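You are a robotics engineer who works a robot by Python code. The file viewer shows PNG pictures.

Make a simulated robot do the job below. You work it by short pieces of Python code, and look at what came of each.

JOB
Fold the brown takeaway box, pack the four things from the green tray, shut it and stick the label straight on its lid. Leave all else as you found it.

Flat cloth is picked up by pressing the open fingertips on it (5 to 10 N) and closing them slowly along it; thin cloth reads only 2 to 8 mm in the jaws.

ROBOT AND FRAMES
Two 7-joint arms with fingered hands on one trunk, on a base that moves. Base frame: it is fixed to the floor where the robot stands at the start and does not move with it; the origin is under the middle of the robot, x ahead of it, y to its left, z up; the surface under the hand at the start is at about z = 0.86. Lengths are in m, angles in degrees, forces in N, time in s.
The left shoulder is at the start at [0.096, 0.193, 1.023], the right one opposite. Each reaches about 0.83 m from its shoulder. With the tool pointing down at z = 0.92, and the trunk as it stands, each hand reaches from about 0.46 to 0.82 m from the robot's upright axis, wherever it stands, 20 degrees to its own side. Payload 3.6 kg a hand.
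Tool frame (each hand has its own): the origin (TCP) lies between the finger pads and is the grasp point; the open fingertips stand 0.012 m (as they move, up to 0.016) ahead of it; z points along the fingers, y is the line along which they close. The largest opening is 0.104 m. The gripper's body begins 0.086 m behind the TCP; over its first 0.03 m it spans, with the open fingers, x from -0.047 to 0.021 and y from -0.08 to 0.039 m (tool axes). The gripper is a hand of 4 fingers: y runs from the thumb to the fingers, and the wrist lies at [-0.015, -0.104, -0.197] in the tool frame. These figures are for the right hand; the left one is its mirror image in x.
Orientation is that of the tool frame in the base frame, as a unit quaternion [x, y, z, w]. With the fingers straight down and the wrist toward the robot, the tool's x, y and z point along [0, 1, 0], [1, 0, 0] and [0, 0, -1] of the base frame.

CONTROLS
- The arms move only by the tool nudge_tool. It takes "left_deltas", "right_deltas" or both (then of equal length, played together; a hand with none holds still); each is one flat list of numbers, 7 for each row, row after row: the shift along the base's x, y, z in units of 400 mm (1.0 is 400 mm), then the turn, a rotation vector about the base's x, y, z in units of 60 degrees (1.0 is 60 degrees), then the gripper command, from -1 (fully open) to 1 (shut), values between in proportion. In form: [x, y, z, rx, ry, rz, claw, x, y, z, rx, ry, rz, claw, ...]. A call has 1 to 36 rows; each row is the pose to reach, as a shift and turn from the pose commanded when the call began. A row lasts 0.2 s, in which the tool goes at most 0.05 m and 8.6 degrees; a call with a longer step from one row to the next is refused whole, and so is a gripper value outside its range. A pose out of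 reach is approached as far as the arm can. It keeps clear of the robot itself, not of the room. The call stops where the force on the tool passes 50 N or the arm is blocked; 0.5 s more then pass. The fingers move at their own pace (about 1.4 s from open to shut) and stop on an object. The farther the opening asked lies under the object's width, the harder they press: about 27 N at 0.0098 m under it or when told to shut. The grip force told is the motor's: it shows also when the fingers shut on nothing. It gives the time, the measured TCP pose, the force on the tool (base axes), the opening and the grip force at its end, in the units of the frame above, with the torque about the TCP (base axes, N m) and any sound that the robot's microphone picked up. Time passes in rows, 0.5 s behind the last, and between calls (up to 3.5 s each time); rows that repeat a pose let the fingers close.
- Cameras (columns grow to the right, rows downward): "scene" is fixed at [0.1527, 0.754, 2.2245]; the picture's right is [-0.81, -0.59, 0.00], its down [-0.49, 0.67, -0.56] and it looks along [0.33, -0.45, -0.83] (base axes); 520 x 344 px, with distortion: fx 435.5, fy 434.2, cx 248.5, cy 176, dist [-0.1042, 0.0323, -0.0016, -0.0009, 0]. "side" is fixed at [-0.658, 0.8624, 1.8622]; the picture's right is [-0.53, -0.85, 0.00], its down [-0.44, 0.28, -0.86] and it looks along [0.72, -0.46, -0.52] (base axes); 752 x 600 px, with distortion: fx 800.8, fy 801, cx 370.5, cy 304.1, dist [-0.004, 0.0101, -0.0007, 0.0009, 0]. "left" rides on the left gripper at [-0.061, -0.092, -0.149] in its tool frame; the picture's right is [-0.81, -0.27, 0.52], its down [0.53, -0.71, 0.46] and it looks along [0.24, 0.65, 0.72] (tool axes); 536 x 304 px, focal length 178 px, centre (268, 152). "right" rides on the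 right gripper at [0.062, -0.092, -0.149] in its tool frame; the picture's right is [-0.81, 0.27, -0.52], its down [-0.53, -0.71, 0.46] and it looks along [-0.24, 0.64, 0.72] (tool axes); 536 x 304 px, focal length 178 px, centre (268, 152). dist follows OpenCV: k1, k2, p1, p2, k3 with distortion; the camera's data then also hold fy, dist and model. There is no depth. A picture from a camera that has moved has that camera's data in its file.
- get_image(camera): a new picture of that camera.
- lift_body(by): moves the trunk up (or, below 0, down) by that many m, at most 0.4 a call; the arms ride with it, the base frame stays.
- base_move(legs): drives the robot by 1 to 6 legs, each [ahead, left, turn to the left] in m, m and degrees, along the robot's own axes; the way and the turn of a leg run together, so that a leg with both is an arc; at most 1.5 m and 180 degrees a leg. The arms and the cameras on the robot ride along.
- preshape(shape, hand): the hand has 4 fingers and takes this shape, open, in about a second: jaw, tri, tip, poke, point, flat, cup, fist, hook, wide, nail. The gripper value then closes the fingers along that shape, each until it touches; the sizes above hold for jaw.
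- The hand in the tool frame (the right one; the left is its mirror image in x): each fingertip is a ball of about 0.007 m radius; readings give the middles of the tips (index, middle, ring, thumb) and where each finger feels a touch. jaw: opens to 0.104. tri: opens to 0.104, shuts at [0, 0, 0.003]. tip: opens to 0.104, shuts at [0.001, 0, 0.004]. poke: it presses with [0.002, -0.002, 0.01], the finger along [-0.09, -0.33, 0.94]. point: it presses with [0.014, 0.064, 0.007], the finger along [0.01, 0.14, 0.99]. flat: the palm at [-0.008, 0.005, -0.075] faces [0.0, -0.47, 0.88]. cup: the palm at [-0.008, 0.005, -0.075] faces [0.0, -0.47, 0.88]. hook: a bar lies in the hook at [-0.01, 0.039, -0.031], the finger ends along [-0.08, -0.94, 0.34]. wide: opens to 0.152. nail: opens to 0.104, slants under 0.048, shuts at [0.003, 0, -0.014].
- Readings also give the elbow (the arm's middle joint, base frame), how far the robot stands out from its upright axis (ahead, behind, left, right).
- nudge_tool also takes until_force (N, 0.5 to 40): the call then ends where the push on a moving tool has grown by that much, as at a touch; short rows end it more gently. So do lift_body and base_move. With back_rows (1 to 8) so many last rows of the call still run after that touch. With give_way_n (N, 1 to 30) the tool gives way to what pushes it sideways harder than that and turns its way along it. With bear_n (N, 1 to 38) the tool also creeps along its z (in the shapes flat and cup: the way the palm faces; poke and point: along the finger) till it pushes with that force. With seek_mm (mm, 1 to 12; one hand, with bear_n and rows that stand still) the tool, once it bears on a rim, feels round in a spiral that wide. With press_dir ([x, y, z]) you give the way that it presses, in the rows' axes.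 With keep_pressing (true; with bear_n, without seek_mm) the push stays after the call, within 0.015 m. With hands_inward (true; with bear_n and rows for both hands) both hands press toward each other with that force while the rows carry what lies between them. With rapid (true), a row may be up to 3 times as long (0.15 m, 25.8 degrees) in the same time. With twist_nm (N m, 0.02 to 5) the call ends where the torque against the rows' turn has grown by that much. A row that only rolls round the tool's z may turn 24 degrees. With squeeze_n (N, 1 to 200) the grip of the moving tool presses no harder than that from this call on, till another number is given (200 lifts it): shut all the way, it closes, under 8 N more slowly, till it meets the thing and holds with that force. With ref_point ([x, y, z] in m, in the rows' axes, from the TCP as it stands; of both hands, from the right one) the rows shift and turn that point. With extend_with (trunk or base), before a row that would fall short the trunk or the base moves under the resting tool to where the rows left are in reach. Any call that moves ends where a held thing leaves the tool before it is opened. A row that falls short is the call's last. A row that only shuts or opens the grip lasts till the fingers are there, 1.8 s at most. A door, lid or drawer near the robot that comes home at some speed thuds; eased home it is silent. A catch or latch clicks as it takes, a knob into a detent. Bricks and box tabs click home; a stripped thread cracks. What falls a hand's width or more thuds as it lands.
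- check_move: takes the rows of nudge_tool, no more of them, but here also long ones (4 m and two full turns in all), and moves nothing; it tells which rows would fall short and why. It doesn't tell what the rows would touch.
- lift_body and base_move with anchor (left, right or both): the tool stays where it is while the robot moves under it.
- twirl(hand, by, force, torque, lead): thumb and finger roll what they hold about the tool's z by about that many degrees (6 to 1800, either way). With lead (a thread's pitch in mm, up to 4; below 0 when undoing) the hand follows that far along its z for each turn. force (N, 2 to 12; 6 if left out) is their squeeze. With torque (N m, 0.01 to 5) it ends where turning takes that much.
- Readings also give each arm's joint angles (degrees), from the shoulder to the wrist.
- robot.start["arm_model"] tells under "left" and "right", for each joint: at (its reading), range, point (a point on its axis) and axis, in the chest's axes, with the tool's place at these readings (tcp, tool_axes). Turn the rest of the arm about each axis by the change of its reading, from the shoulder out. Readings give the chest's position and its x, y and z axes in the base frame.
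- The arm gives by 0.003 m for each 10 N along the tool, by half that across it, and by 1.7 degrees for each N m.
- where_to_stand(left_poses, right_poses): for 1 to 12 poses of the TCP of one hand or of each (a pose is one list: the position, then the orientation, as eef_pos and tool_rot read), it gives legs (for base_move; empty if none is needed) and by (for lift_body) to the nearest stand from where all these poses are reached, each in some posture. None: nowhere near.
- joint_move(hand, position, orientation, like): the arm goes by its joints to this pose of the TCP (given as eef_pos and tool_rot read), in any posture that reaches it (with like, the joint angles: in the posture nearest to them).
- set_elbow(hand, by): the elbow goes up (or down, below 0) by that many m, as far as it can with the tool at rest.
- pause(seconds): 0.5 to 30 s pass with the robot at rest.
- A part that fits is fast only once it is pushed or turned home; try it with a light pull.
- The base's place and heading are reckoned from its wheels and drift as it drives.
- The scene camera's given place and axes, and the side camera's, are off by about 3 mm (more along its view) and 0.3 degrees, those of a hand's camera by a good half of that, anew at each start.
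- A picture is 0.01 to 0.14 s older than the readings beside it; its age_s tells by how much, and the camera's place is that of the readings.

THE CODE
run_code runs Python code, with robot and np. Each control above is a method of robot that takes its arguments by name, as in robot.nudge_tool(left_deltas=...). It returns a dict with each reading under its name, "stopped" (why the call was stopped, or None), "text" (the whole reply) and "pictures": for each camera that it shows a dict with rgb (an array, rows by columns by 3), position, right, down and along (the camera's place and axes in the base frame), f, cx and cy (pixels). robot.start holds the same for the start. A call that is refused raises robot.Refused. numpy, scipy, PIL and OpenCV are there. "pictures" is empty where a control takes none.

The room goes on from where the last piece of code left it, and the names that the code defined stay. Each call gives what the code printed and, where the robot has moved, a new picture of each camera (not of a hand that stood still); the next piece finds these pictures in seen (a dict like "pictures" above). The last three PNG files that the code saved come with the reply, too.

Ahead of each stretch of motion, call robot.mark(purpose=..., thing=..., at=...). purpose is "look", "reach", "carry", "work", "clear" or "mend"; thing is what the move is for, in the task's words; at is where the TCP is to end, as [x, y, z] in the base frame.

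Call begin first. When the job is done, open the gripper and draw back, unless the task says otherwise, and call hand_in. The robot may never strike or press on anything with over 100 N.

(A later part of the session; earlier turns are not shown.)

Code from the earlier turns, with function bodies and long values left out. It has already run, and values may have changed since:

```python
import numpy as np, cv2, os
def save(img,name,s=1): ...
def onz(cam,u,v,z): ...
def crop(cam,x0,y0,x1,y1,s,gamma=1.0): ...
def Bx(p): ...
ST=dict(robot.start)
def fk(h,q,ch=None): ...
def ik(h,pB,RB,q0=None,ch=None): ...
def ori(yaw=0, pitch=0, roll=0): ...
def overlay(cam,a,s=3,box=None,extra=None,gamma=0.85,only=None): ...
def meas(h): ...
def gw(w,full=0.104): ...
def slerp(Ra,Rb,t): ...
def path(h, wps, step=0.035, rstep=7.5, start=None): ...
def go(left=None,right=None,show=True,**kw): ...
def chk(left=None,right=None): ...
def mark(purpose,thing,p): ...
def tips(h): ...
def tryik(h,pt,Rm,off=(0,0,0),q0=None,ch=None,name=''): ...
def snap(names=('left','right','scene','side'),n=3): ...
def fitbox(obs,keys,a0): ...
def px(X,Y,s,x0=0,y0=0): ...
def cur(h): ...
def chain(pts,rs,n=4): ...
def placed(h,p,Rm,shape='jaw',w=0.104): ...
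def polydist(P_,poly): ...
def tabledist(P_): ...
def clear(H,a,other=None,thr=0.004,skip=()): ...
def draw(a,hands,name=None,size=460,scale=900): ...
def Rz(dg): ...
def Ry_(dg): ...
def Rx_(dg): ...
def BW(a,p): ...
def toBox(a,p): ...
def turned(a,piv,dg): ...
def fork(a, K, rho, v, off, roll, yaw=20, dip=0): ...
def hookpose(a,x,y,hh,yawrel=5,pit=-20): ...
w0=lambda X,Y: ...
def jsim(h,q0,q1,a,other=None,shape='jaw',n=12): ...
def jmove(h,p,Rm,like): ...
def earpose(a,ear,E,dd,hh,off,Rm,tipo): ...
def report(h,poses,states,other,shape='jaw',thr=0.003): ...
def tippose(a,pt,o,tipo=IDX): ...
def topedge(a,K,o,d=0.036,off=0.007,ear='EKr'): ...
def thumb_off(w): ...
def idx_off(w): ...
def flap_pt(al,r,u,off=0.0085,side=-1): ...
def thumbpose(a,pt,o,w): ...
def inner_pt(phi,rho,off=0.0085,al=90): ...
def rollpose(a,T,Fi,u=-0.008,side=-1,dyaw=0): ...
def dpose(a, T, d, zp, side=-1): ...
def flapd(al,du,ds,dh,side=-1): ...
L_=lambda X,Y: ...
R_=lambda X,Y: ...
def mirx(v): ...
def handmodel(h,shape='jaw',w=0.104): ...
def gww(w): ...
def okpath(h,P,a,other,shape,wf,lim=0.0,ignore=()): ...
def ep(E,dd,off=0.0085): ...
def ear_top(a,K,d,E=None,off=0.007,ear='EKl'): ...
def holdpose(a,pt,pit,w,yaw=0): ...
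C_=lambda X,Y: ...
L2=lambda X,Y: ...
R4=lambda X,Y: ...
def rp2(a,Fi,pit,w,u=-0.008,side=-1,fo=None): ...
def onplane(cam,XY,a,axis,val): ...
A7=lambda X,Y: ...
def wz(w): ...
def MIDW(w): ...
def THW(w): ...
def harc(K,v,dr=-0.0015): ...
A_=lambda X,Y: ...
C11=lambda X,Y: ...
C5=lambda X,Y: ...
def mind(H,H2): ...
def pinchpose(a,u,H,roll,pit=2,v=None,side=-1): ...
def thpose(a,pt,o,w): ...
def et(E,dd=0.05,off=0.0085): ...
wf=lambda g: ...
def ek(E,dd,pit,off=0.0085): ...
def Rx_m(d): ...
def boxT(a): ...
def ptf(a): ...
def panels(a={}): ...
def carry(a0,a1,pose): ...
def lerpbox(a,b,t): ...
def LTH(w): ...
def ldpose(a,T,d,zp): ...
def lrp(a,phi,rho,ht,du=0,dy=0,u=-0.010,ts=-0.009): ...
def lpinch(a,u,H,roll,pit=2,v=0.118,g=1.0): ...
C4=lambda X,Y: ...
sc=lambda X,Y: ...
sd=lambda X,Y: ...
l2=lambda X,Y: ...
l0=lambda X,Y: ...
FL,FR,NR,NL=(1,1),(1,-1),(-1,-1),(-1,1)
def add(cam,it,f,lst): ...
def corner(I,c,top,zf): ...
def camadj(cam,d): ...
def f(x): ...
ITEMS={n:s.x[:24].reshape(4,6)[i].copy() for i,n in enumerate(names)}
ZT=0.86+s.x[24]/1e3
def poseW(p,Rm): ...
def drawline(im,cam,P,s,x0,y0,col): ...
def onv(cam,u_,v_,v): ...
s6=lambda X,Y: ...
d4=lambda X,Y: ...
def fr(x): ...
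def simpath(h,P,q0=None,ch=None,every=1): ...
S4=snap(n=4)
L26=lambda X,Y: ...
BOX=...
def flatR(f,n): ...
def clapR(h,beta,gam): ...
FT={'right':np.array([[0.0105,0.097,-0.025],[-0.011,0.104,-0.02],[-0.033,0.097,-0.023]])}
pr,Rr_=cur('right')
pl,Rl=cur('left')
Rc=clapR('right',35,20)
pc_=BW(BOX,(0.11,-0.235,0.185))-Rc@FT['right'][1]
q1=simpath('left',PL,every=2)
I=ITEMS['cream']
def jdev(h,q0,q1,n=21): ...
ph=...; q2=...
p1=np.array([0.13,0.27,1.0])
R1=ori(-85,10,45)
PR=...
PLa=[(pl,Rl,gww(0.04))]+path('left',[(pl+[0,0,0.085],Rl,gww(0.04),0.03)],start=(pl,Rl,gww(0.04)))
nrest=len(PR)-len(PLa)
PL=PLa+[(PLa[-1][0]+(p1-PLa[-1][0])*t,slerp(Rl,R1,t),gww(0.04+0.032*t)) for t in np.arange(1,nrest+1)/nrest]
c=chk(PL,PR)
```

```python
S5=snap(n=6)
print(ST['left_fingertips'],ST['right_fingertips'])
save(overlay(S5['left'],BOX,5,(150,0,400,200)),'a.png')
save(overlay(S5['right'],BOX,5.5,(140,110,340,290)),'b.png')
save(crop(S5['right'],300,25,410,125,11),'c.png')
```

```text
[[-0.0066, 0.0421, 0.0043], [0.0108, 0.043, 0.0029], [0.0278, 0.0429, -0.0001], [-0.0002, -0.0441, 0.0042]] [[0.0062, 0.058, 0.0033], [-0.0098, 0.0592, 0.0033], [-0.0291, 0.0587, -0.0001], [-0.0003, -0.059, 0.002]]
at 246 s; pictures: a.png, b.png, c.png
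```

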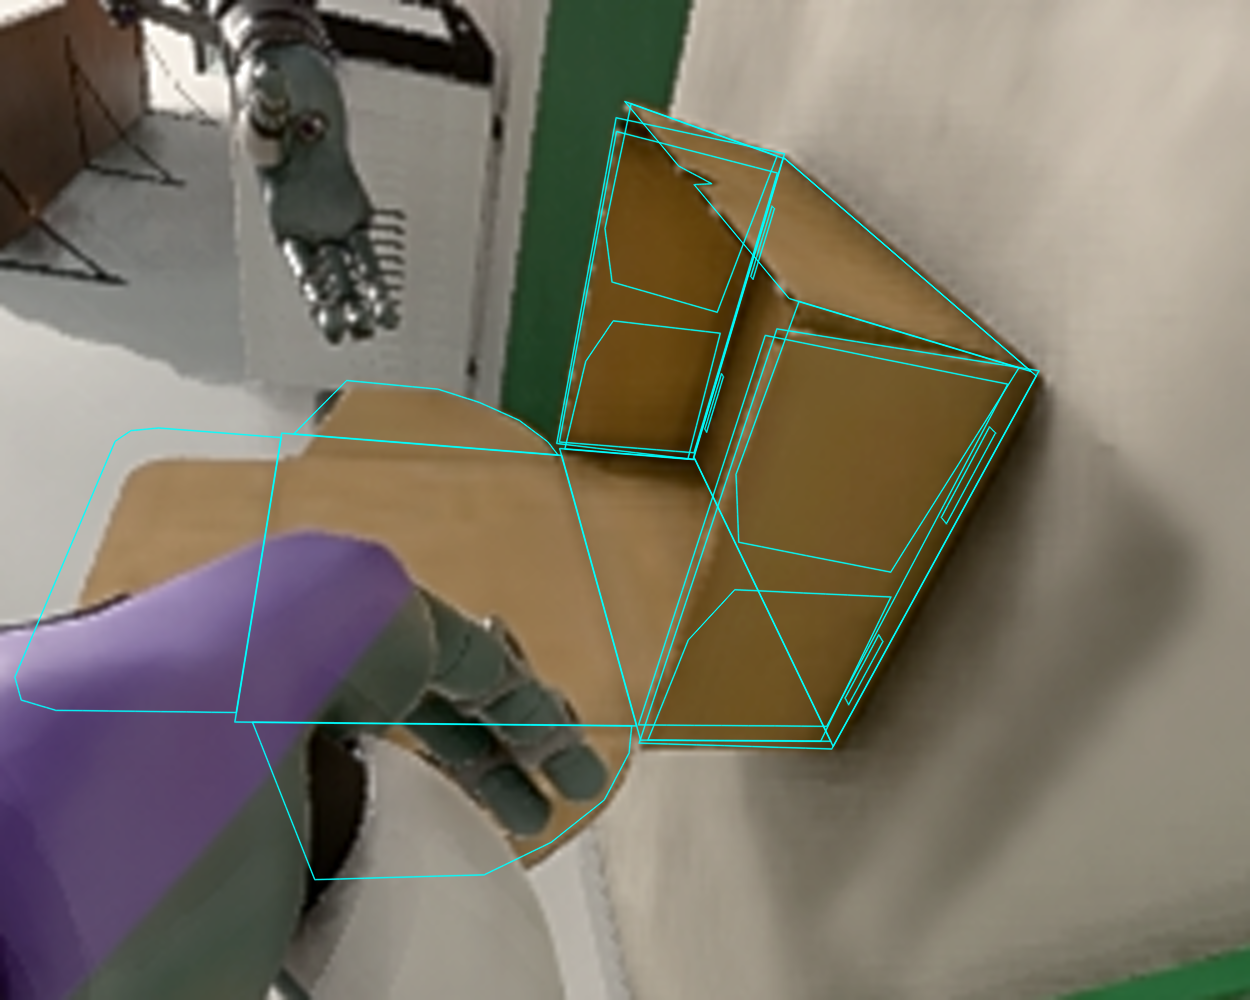

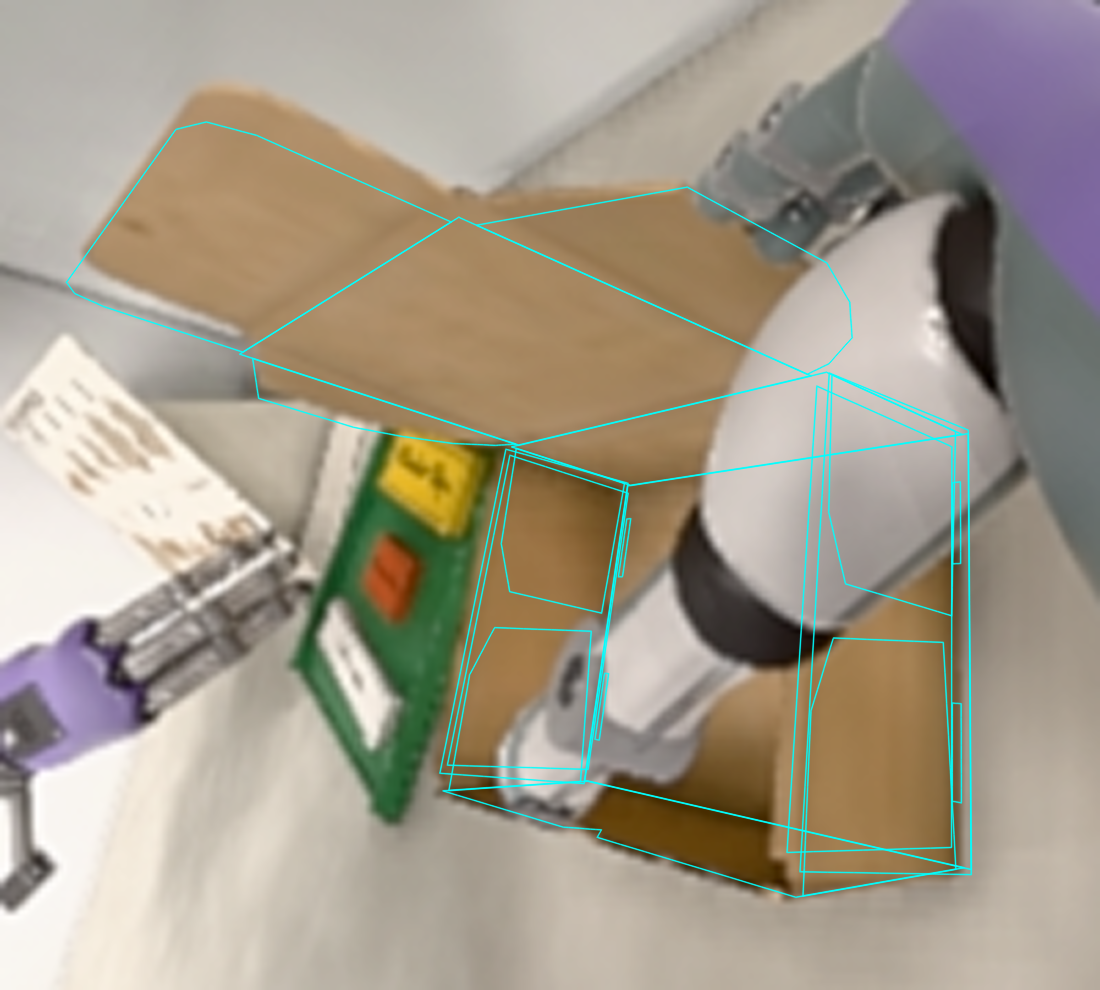

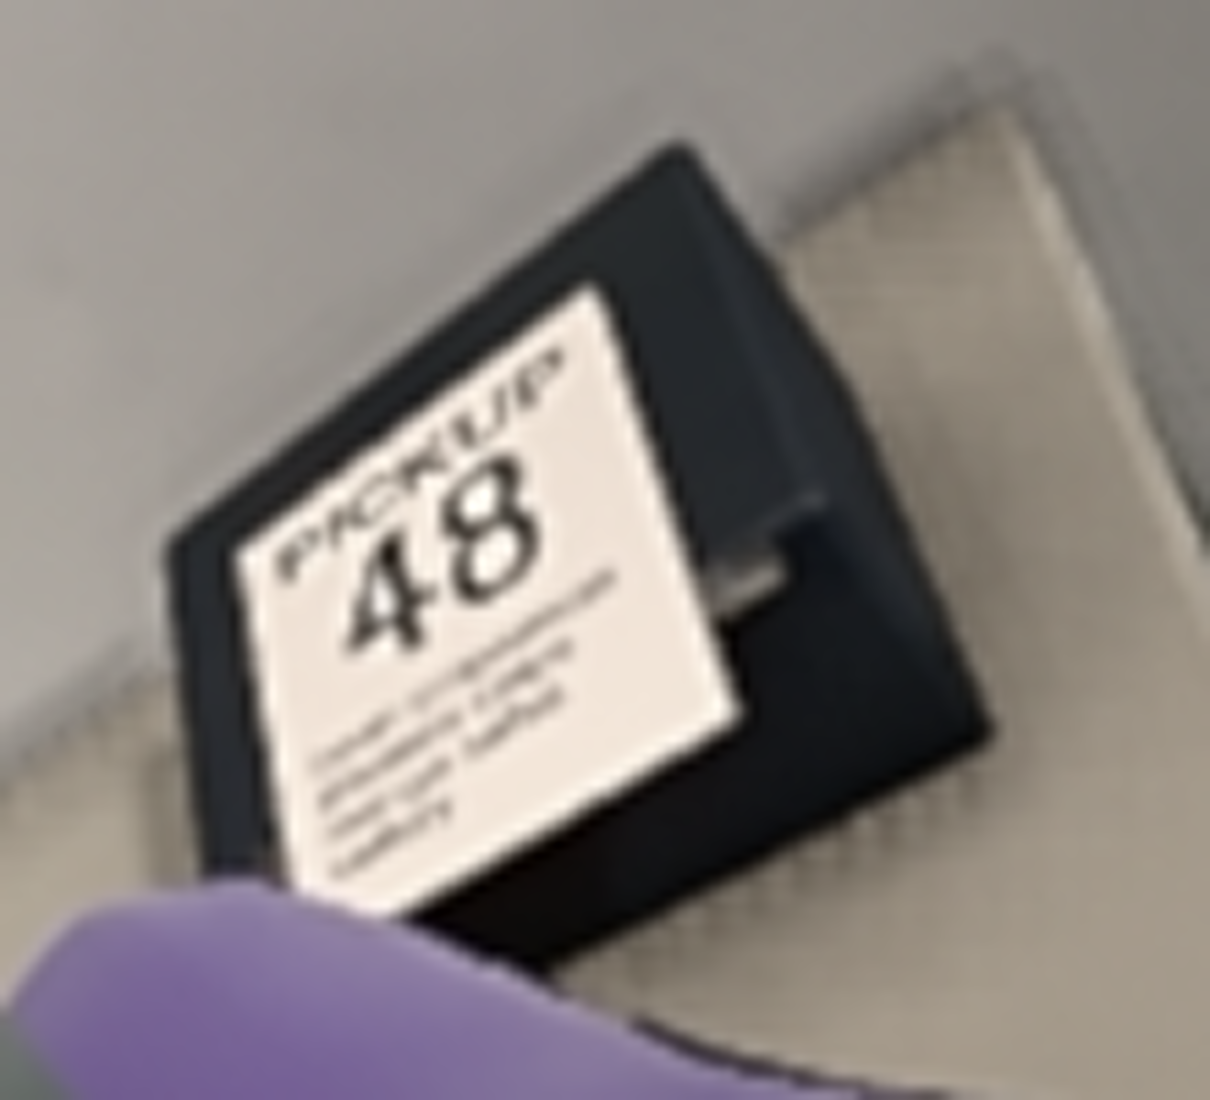

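```python
a5=lambda X,Y:px(X,Y,5,150,0);b5=lambda X,Y:px(X,Y,5.5,140,110)
BOX=fitbox([(S5['left'],'floor',(-0.078,0.1225),a5(1043,380)),(S5['left'],'floor',(-0.078,-0.1225),a5(783,155)),(S5['left'],'floor',(0.078,0.1225),a5(835,748)),(S5['left'],'Ol',(0.078,0.206),a5(640,748)),
 (S5['left'],'F',(-0.158,-0.118),a5(627,104)),(S5['left'],'F',(-0.158,0.118),a5(790,303)),(S5['left'],'L',(0.308,-0.11),a5(300,455)),(S5['right'],'floor',(-0.078,-0.1225),b5(962,873)),(S5['right'],'F',(-0.158,-0.118),b5(785,897)),(S5['right'],'L',(0.308,-0.11),b5(470,193))],['u','v','yaw','K','F','L'],BOX)
q1=np.array(ST['left_joint angles']);ph=np.array([0.305,0.35,0.965]);Rh=ori(-17.6,15)
q2=tryik('left',ph,Rh,q0=[75,50,-40,75,70,-52,-13]);print(jdev('left',q1,q2));jsim('left',q1,q2,BOX,n=8)
mark('reach','cream packet on the green tray',(0.32,0.344,0.879))
r=jmove('left',ph,Rh,q2)
```

```text
{'u': 0.1224, 'v': 0.0168, 'yaw': -2.3237, 'K': 99.9256, 'F': 84.0607, 'L': -22.5796} res [ 0.7 -0.3  0.5 -0.2  0.   1.8 -0.9  0.1 -0.2 -0.3  0.5  0.2 -1.7  0.1  1.   0.2  0.7 -0.2  1.1  0.3]
 [ 71.  51. -39.  78.  67. -47.  -6.] err 0.0 elbow [-0.12  0.45  1.1 ] wrist [0.16 0.41 1.13]
(np.float64(0.129), np.float64(1.098), np.float64(0.414))
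0.0 [-0.003  0.255  0.141] elbow [-0.25  0.53  1.2 ] []
0.14 [0.06 0.26 0.19] elbow [-0.23  0.52  1.18] []
0.29 [0.115 0.29  0.226] elbow [-0.21  0.52  1.16] []
0.43 [0.156 0.334 0.238] elbow [-0.19  0.51  1.15] []
0.57 [0.181 0.374 0.221] elbow [-0.17  0.5   1.13] []
0.71 [0.19  0.393 0.183] elbow [-0.15  0.48  1.12] []
0.86 [0.185 0.382 0.139] elbow [-0.14  0.47  1.11] []
1.0 [0.169 0.34  0.105] elbow [-0.12  0.45  1.1 ] []
t 249.0 stopped: None
  left B [0.3049 0.35   0.9653] y [ 0.92 -0.29  0.26] z [ 0.25 -0.08 -0.97] F_B [0.3 1.3 0.2] w 0.0693 gf 0.1 q [70.7, 51.1, -38.1, 78.3, 66.7, -47.6, -6.3]
at 249 s; pictures: scene, left, side
```

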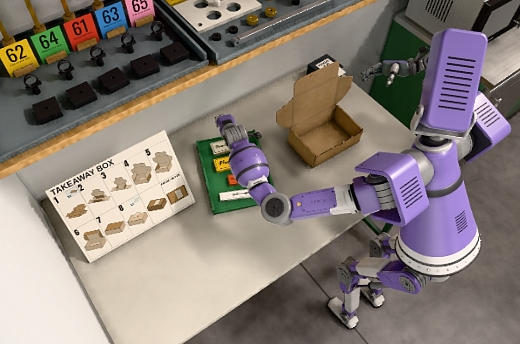

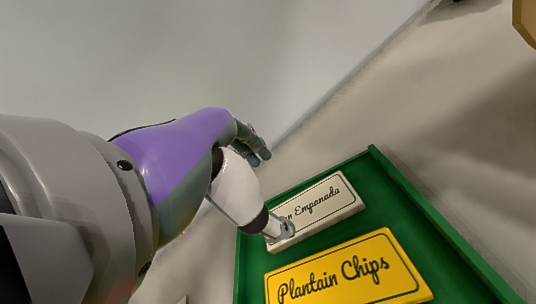

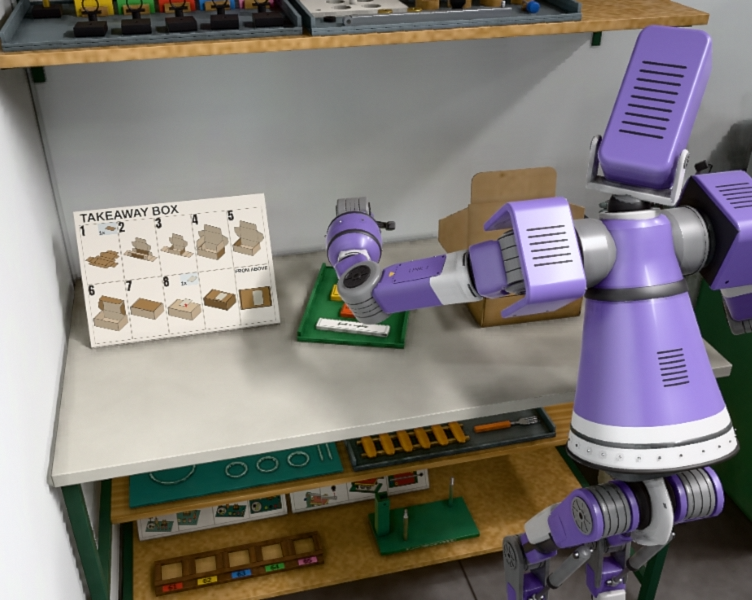

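```python
BOX.update(K=85.5,L=0)
S6=snap(('left',),n=6)
def itemlines(cam,items,s,box,zf=None,gamma=0.85):
    im=crop(cam,*box,s,gamma).copy()
    for n,I in items.items():
        z0=ZT if zf is None else zf
        T=[corner(I,c,1,z0) for c in (FL,FR,NR,NL,FL)];Bm=[corner(I,c,0,z0) for c in (FL,FR,NR,NL,FL)]
        drawline(im,cam,np.array(T),s,box[0],box[1],(255,0,255));drawline(im,cam,np.array(Bm),s,box[0],box[1],(0,255,255))
    return im
save(itemlines(S6['left'],{k:ITEMS[k] for k in('cream','yellow')},6.5,(230,135,445,304)),'a.png')
save(itemlines(S5['left'],ITEMS,6,(295,200,536,304)),'b.png')
```

```text
at 249 s; pictures: a.png, b.png
```

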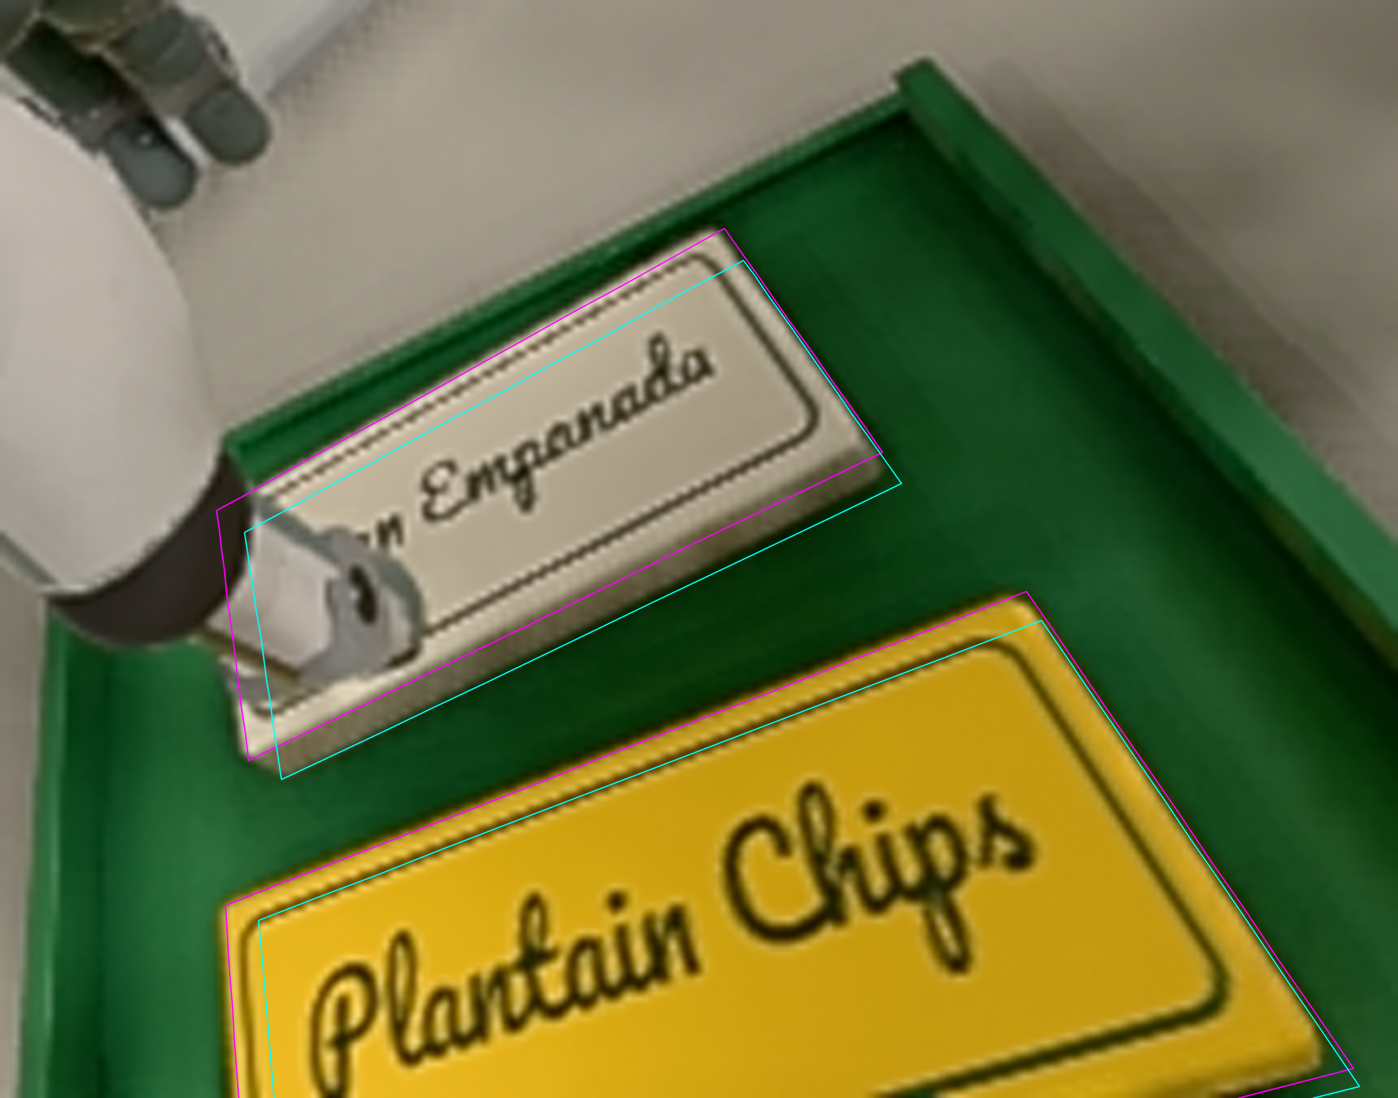

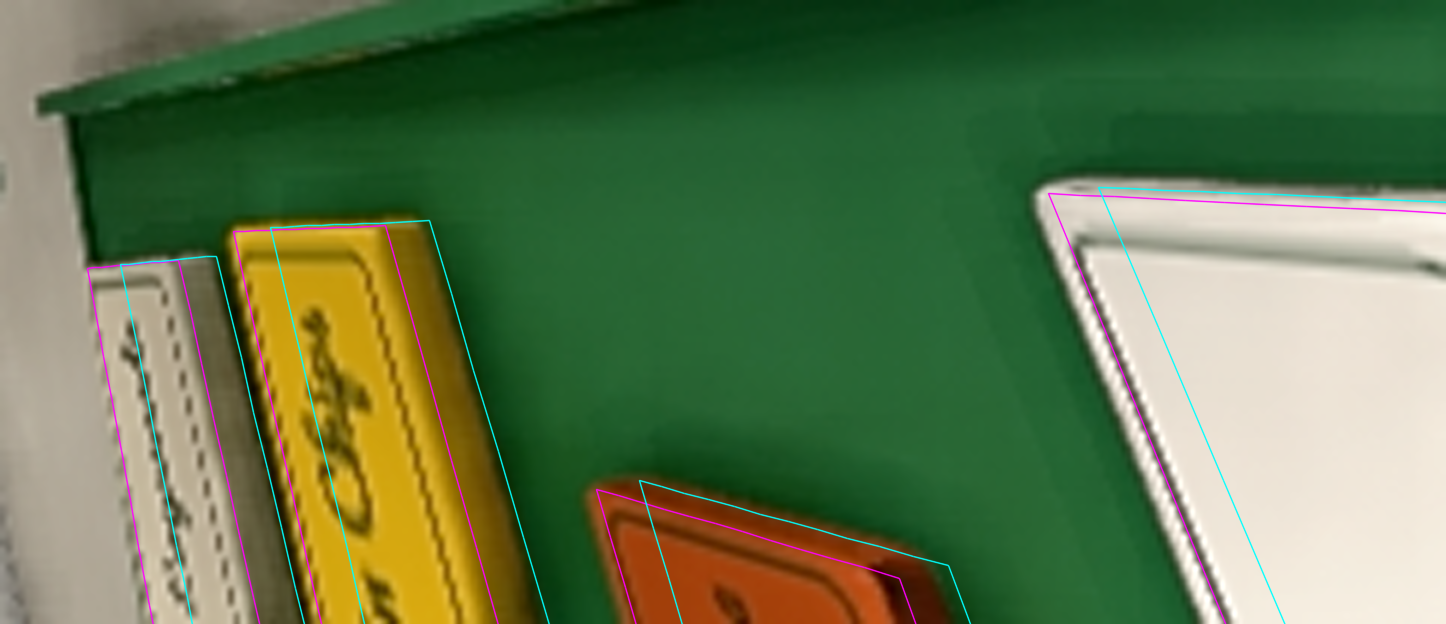

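```python
c6=lambda X,Y:px(X,Y,6.5,230,135)
I=ITEMS['cream'];cI=np.array([I[0]/1e3,I[1]/1e3,0]);RI=Rz(I[2])
for nm,p,z in (('rim top in R',(903,110),ZT+0.004),('rim top in L',(238,448),ZT+0.004),('rim floor R',(908,127),ZT),('rim out R',(900,92),ZT+0.004),('yellow far',(620,745),ZT+0.011),('cream near',(560,600),ZT+0.012),('cream far',(480,362),ZT+0.012)):
    print(nm,((Bx(onz(S6['left'],*c6(*p),z))-cI)@RI).round(4))
LT=np.array([[-0.006,0.043,0.0038],[0.011,0.043,0.0038],[0.028,0.043,0.0],[0,-0.044,0.0038]])
def grasp(n,du=0.0,roll=-5):
    I=ITEMS[n];Rg=ori(I[2],0,roll);c=np.array([I[0]/1e3,I[1]/1e3,ZT])+Rz(I[2])@np.array([du,-0.004,0])
    return c+[0,0,0.0115],Rg
pg,Rg=grasp('cream',du=0.0);print((pg+LT@Rg.T).round(4))
g=gww(0.071)
P=path('left',[(pg+[0,0,0.03],Rg,g,0.025),(pg+[0,0,0.009],Rg,g,0.012)])
c=chk(P)
if 'every row' in c['text']:
    r=go(P)
    S7=snap(('left',),n=4)
    save(itemlines(S7['left'],{k:ITEMS[k] for k in('cream','yellow')},6.5,(200,90,415,304)),'a.png')
    print(((tips('left')-cI)@RI).round(4))
```

```text
rim top in R [ 0.0406 -0.1124  0.8716]
rim top in L [0.0506 0.0633 0.8716]
rim floor R [ 0.0393 -0.1116  0.8676]
rim out R [ 0.0454 -0.1146  0.8716]
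yellow far [-0.0546 -0.0051  0.8786]
cream near [-0.0281 -0.0046  0.8796]
cream far [ 0.0299 -0.007   0.8796]
[[0.3576 0.3209 0.8759]
 [0.3628 0.3371 0.8744]
 [0.368  0.3535 0.8767]
 [0.2765 0.3529 0.8754]]
every row is in reach
left fingertips at the last pose, as now bent (base frame): [[0.866, -0.1, 0.885], [0.876, -0.087, 0.883], [0.886, -0.073, 0.886], [0.799, -0.045, 0.885]]
t 250.4 stopped: None
  left B [0.318  0.3413 0.8896] y [ 0.95 -0.3  -0.  ] z [-0.03 -0.08 -1.  ] F_B [ 0.4  0.  -0.2] w 0.0693 gf 0.1 q [79.9, 37.0, -42.7, 50.7, 69.9, -57.1, -18.2]
  > left joints allow a turn about the tool's z of: [20.0, -100.0]
[[ 0.0411 -0.0097  0.8859]
 [ 0.042   0.0077  0.8858]
 [ 0.0419  0.0249  0.8873]
 [-0.0451 -0.0035  0.8854]]
at 250 s; pictures: scene, left, side, a.png
```

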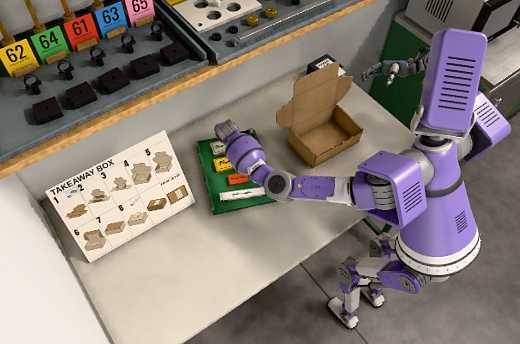

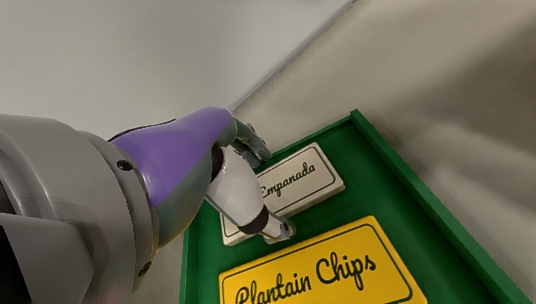

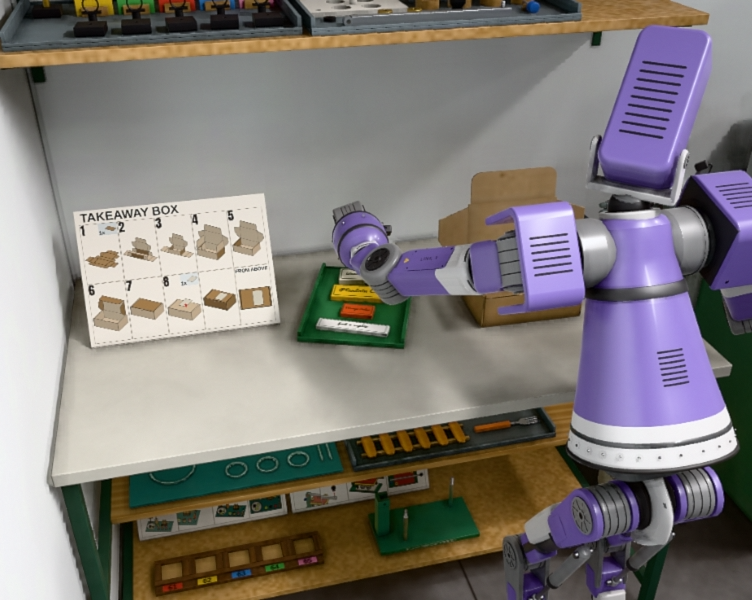

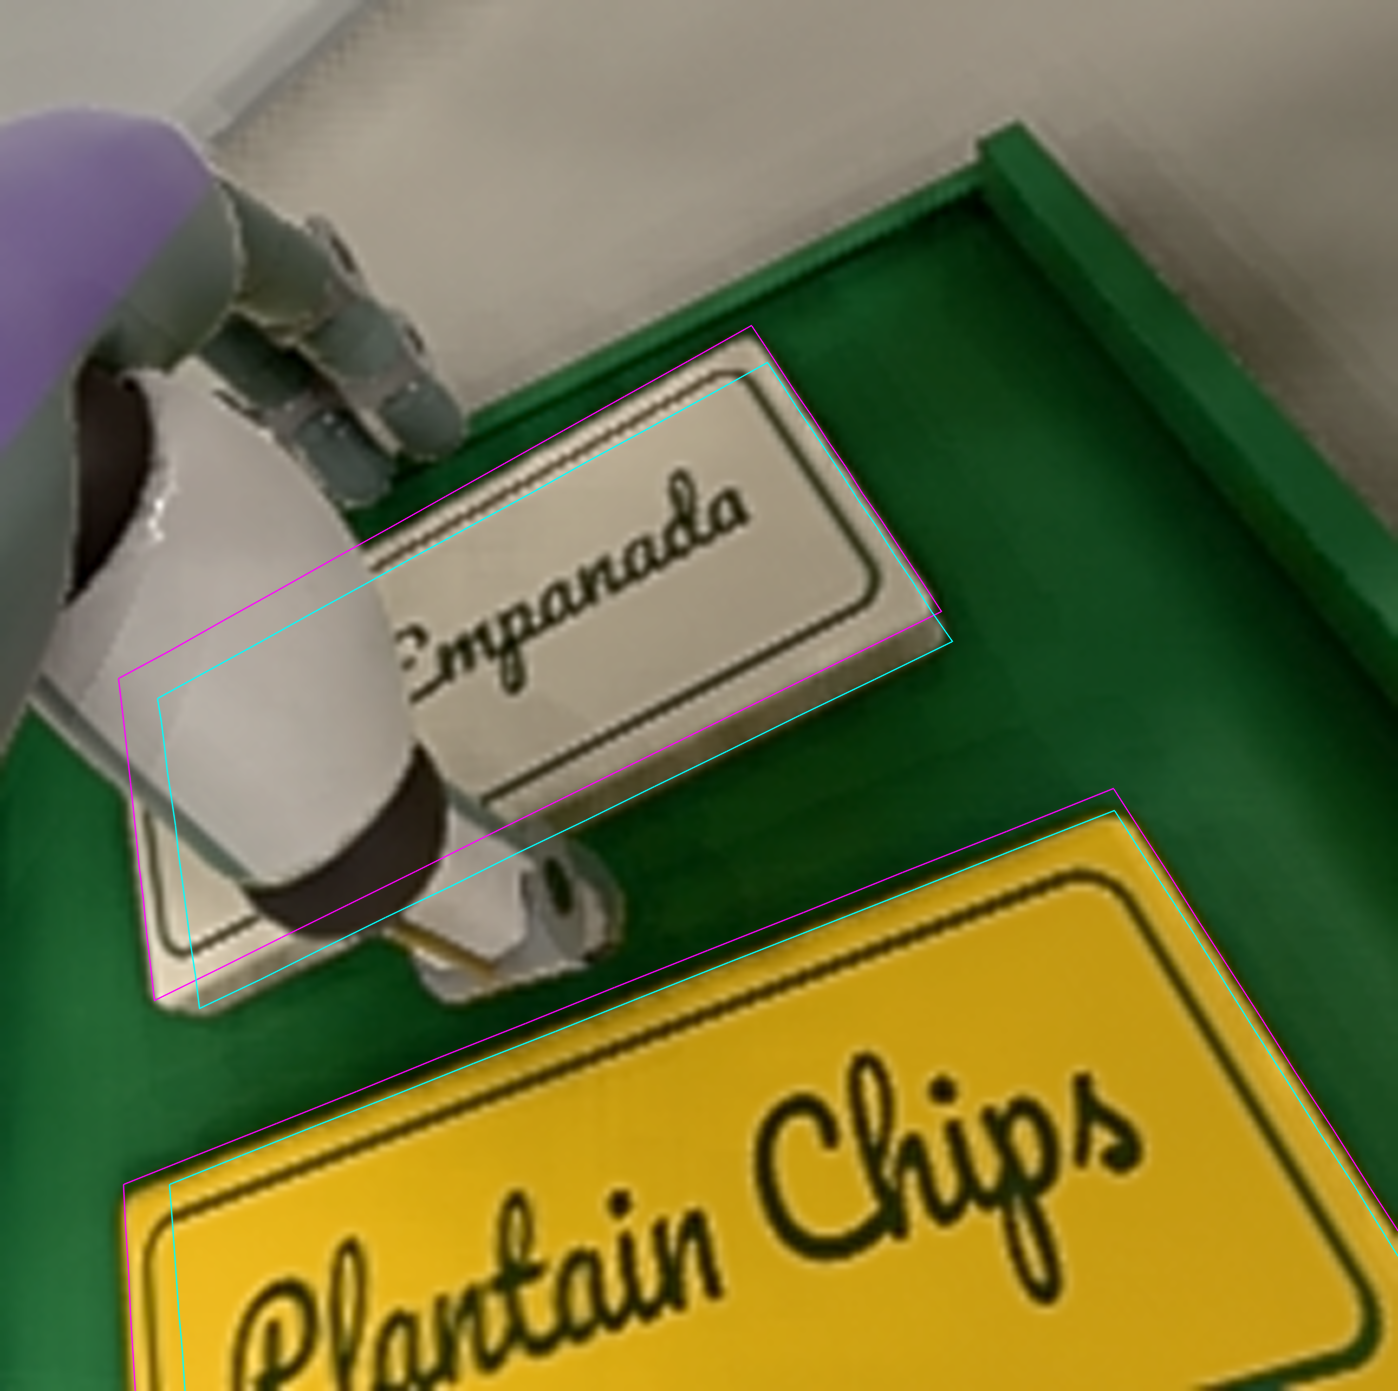

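```python
pg,Rg=grasp('cream',du=-0.0005);g=gww(0.067)
P=[(pg+[0,0,0.006-0.003*i],Rg,g) for i in range(4)]
r=go(P,until_force=2.0)
print(((tips('left')-cI)@RI).round(4))
p_,R_=meas('left')
r=go([(cur('left')[0]+[0,0,0.0004],cur('left')[1],1.0)],squeeze_n=8)
print(((tips('left')-cI)@RI).round(4))
```

```text
t 251.8 stopped: stopped in row 4 (left hand): the force on the tool changed by as much as was asked; the commanded pose now lies on the row's line, as far along as the tool got
  left B [0.3189 0.3406 0.8811] y [ 0.95 -0.3   0.  ] z [-0.02 -0.08 -1.  ] F_B [1.1 0.1 0.9] w 0.0648 gf 0.0 q [79.4, 36.4, -42.5, 49.4, 69.9, -56.1, -19.2]
  > left_touch: [-, [0.0145, 0.0394, 0.0119], -, -]
  > left joints allow a turn about the tool's z of: [20.0, -100.0]
  > stopped in row 4 (left hand): the force on the tool changed by as much as was asked; the commanded pose now lies on the row's line, as far along as the tool got
[[ 0.0405 -0.0102  0.8774]
 [ 0.0411  0.0079  0.8753]
 [ 0.0411  0.0254  0.8795]
 [-0.0409 -0.0031  0.8782]]
t 252.9 stopped: None
  left B [0.3177 0.3405 0.8814] y [ 0.95 -0.3   0.  ] z [-0.03 -0.09 -1.  ] F_B [-0.4  0.7  0.2] w 0.0537 gf 7.7 q [79.3, 36.5, -42.5, 49.8, 69.8, -56.2, -18.9]
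  > left_touch: [[-0.0061, 0.0278, 0.0035], [0.011, 0.028, 0.0034], [0.0273, 0.027, 0.0004], [0.0004, -0.0297, 0.0033]]
  > left joints allow a turn about the tool's z of: [20.0, -100.0]
[[ 0.0323 -0.0103  0.8773]
 [ 0.033   0.0066  0.877 ]
 [ 0.0312  0.0237  0.8794]
 [-0.0368 -0.0034  0.8777]]
at 253 s; pictures: scene, left, side
```

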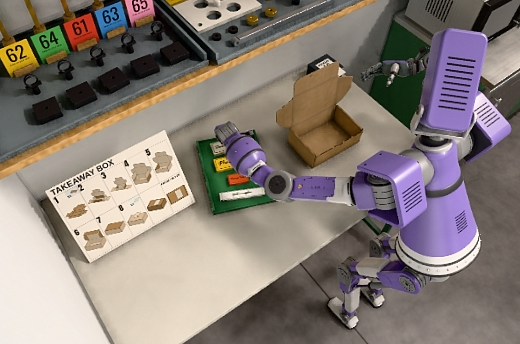

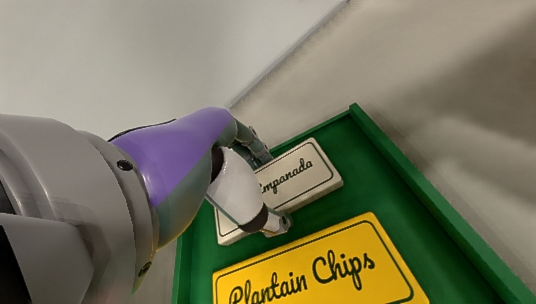

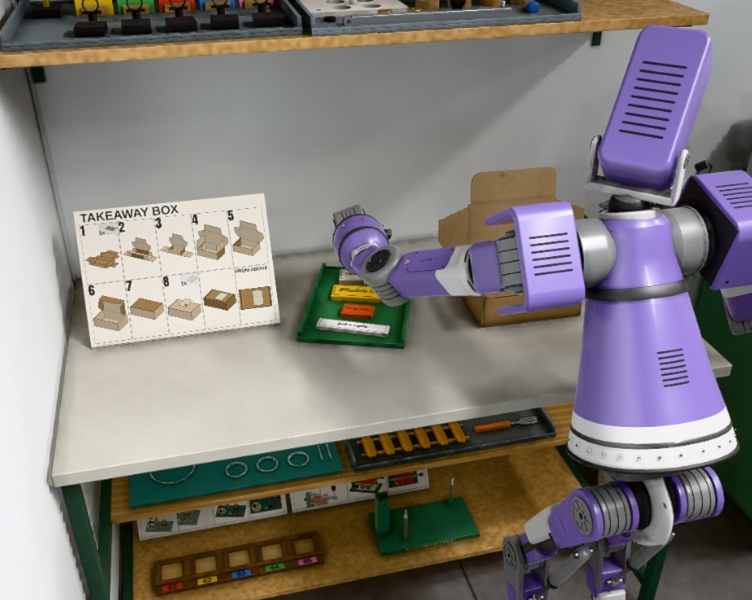

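```python
def itempts(I):
    w,l=I[3]/1e3,I[4]/1e3
    return np.array([[x,y+0.004,-0.0075,0.006] for x in np.linspace(-w/2+.006,w/2-.006,3) for y in np.linspace(-l/2+.006,l/2-.006,9)])
def carrypath(n,ub,vb,zt,roll=-5,lift=0.05):
    p0,R0_=cur('left');Rb=Rz(BOX['yaw'])@ori(0,0,roll)
    pb=BW(BOX,(ub,vb-0.004,0));top=np.r_[pb[:2],0.985]
    via=BW(BOX,(ub-0.005,0.235,0));via[2]=0.985
    wps=[(p0+[0,0,0.012],R0_,1,0.012),(p0+[0,0,0.035]+(via-p0)*[0.08,0.08,0],R0_,1,0.03),(via,slerp(R0_,Rb,0.65),1,0.04),(top+[0,0.035,0],Rb,1,0.04),(top-[0,0,0.012],Rb,1,0.04),(np.r_[pb[:2],zt+0.012],Rb,1,0.03)]
    return path('left',wps),np.r_[pb[:2],zt],Rb
def checkitem(P,I,roll=-5):
    bad=[]
    for i,(p,Rm,g) in enumerate(P):
        Rl_=Rm@ori(0,0,roll).T;ip=itempts(I);H={'item':np.c_[p+ip[:,:3]@Rl_.T,ip[:,3]]}
        c=[x for x in clear(H,BOX,thr=0.008) if 'floor' not in x and 'table' not in x]
        if c: bad.append((i,c))
    print('item',bad);return not bad
P,pb,Rb=carrypath('cream',0.008,0.0,0.8765)
for ub in (0.0,0.006,0.012,0.018):
    print(ub,clear(placed('left',BW(BOX,(ub,-0.004,0.016)),Rb,'jaw',0.07),BOX,thr=0.02,skip=('floor',)))
checkitem(P,ITEMS['cream']);print(okpath('left',P,BOX,None,'jaw',lambda g:0.057,lim=0.005,ignore=('floor','table')))
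simpath('left',P,every=2);c=chk(P)
```

```text
0.0 ['idx-table 6', 'mid-table 4', 'ring-table 3', 'thumb-table 7']
0.006 ['idx-table 6', 'mid-table 4', 'ring-table 3', 'thumb-table 7']
0.012 ['idx-K 15', 'idx-table 6', 'mid-K 15', 'mid-table 4', 'ring-K 15', 'ring-table 3', 'thumb-table 7']
0.018 ['idx-K 9', 'idx-table 6', 'mid-K 9', 'mid-table 4', 'ring-K 9', 'ring-table 3', 'thumb-table 7']
item []
True
0 [0.319 0.341 0.894] [ 80.  37. -43.  52.  70. -57. -17.] err 0.0 elbow [-0.06  0.39  1.1 ]
2 [0.276 0.32  0.928] [ 76.  48. -45.  76.  67. -60.   1.] err 0.0 elbow [-0.1   0.44  1.1 ]
4 [0.22  0.292 0.951] [ 72.  57. -47.  97.  62. -62.  21.] err 0.0 elbow [-0.14  0.47  1.11]
6 [0.163 0.265 0.974] [ 72.  64. -50. 115.  58. -66.  39.] err 0.0 elbow [-0.16  0.49  1.13]
8 [0.134 0.217 0.985] [ 78.  63. -57. 125.  52. -73.  54.] err 0.0 elbow [-0.15  0.48  1.14]
10 [0.133 0.149 0.985] [ 90.  53. -71. 126.  47. -79.  68.] err 0.0 elbow [-0.09  0.45  1.14]
12 [0.131 0.081 0.985] [102.  41. -85. 124.  46. -82.  82.] err 0.0 elbow [-0.04  0.4   1.17]
14 [0.13  0.012 0.973] [108.  27. -94. 117.  45. -82.  93.] err 0.0 elbow [-0.    0.34  1.19]
16 [0.13  0.012 0.917] [100.  27. -96. 114.  37. -79.  94.] err 0.0 elbow [-0.01  0.33  1.15]
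17 [0.13  0.012 0.888] [ 95.  27. -95. 112.  32. -78.  92.] err 0.0 elbow [-0.01  0.33  1.12]
every row is in reach
left fingertips at the last pose, as now bent (base frame): [[0.584, -0.343, 0.884], [0.59, -0.327, 0.884], [0.595, -0.311, 0.885], [0.521, -0.313, 0.885]]
at 253 s; pictures: scene, side
```

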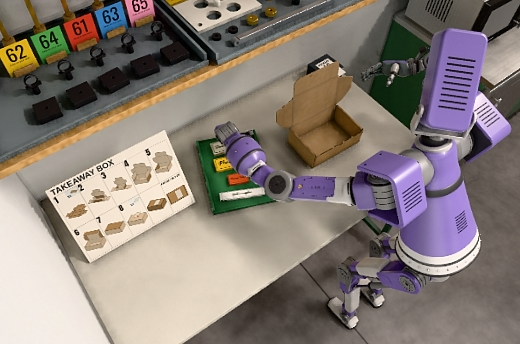

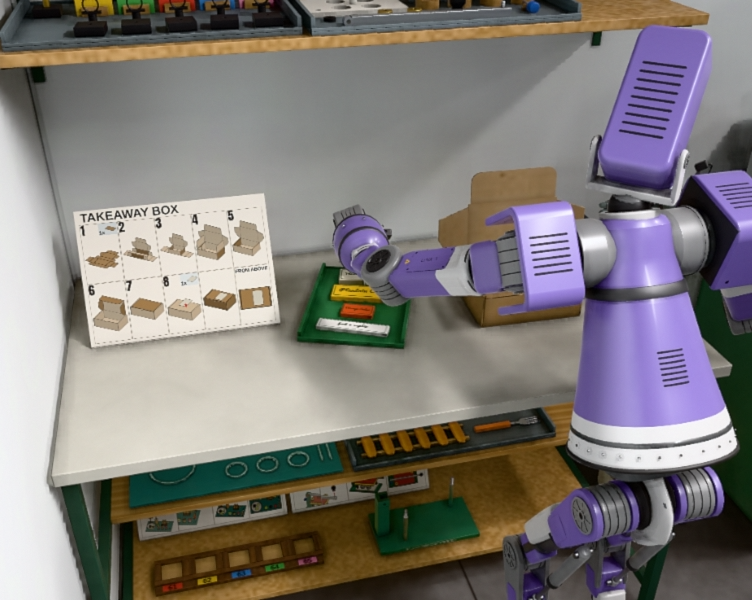

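```python
P,pb,Rb=carrypath('cream',0.005,0.0,0.8765)
mark('carry','cream packet into the box',pb)
r=go(P)
if not r['stopped'] and r['left_grip_width']>0.04:
    r=go([(pb+[0,0,0.008-0.004*i],Rb,1) for i in range(4)],until_force=2.0)
```

```text
t 257.0 stopped: None
  left B [0.1274 0.0113 0.8881] y [ 1.   -0.04 -0.  ] z [-0.01 -0.09 -1.  ] F_B [ 0.4  0.1 -0.6] w 0.052 gf 7.7 q [67.9, 22.5, -65.5, 112.3, 18.5, -89.6, 69.0]
  > left_touch: [[-0.0063, 0.028, 0.0044], [0.0112, 0.027, 0.0042], [0.0282, 0.0273, 0.0003], [-0.001, -0.0299, 0.0028]]
  > left joints allow a turn about the tool's z of: [220.0, -40.0]
t 258.5 stopped: stopped in row 4 (left hand): the force on the tool changed by as much as was asked; the commanded pose now lies on the row's line, as far along as the tool got
  left B [0.1251 0.0112 0.8767] y [ 1.   -0.04 -0.  ] z [-0.01 -0.09 -1.  ] F_B [-0.3  1.  -1.7] w 0.052 gf 8.0 q [66.8, 22.6, -65.9, 111.4, 17.3, -88.1, 68.9]
  > left_touch: [[-0.0059, 0.0283, 0.0043], [0.0112, 0.0274, 0.004], [0.0276, 0.0262, -0.0002], [-0.0001, -0.0297, 0.0028]]
  > left joints allow a turn about the tool's z of: [220.0, -40.0]
  > stopped in row 4 (left hand): the force on the tool changed by as much as was asked; the commanded pose now lies on the row's line, as far along as the tool got
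at 259 s; pictures: scene, left, side
```

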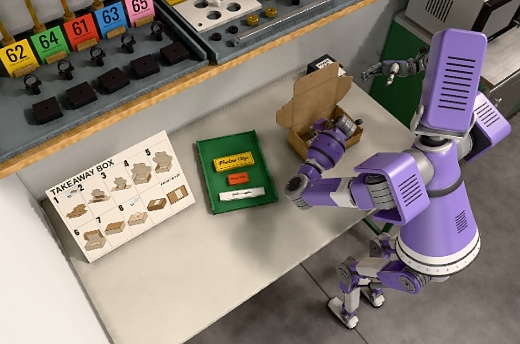

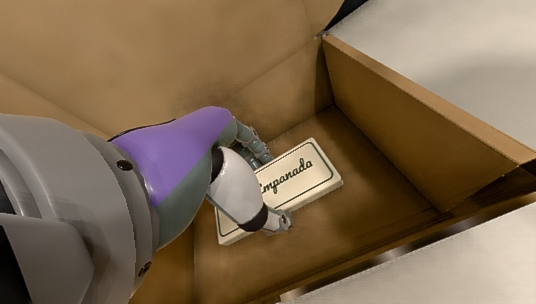

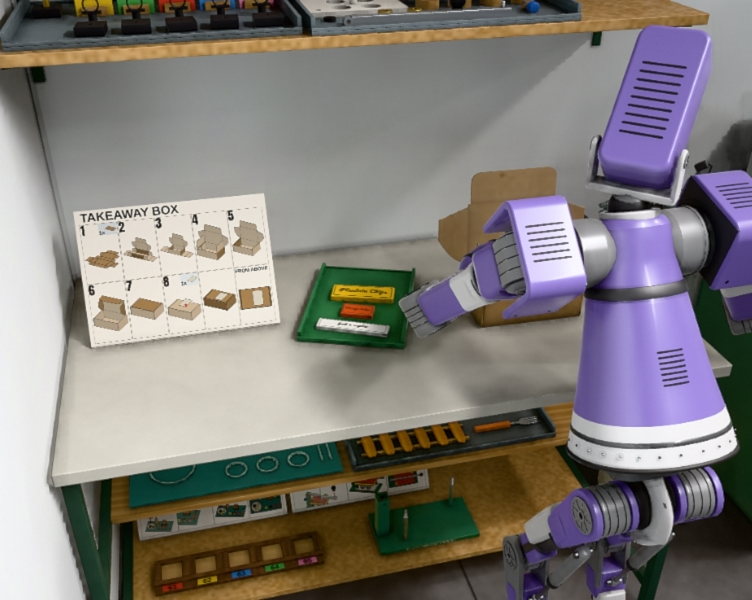

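```python
S8=snap(('left',),n=4)
save(overlay(S8['left'],BOX,2.6),'a.png')
def nextpath(n,wopen,wnext,du=0.0,roll=-5):
    p0,R0_=cur('left');pg,Rg=grasp(n,du,roll);g0=gww(wopen);g=gww(wnext)
    via=BW(BOX,(-0.002,0.17,0));via[2]=0.98
    wps=[(np.r_[p0[:2],0.955],R0_,g0,0.035),(np.r_[p0[:2]+[0,0.03],0.98],R0_,g0,0.04),(via,slerp(R0_,Rg,0.4),g0,0.045),(pg+[0,0,0.05]+(via-pg)*[0.12,0.12,0],Rg,g,0.045),(pg+[0,0,0.022],Rg,g,0.035),(pg+[0,0,0.008],Rg,g,0.014)]
    return [(p0,R0_,g0)]+path('left',wps,start=(p0,R0_,g0)),pg,Rg,g
P,pg,Rg,g=nextpath('yellow',0.068,0.068,du=-0.0005)
ok=okpath('left',P,BOX,None,'wide',wf,lim=0.005,ignore=('floor','table'));c=chk(P)
if ok and 'every row' in c['text']:
    mark('reach','yellow packet on the green tray',pg)
    r=go(P)
    S9=snap(('left',),n=4)
    save(itemlines(S9['left'],{k:ITEMS[k] for k in('yellow','red')},6,(190,90,415,304)),'b.png')
    I=ITEMS['yellow'];cI=np.array([I[0]/1e3,I[1]/1e3,0]);RI=Rz(I[2]);print(((tips('left')-cI)@RI).round(4))
```

```text
every row is in reach
left fingertips at the last pose, as now bent (base frame): [[0.792, -0.044, 0.883], [0.802, -0.03, 0.881], [0.813, -0.017, 0.884], [0.741, 0.003, 0.883]]
t 263.1 stopped: None
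  left B [0.2416 0.3707 0.8864] y [ 0.94 -0.34  0.01] z [-0.02 -0.08 -1.  ] F_B [-0.3  0.3  1.1] w 0.0694 gf 0.0 q [65.6, 52.8, -38.9, 74.7, 74.5, -56.2, -13.1]
  > left joints allow a turn about the tool's z of: [50.0, -140.0]
[[ 0.0418 -0.0078  0.8831]
 [ 0.0422  0.0093  0.8812]
 [ 0.042   0.0261  0.8845]
 [-0.0402 -0.001   0.8836]]
at 263 s; pictures: scene, left, side, a.png, b.png
```

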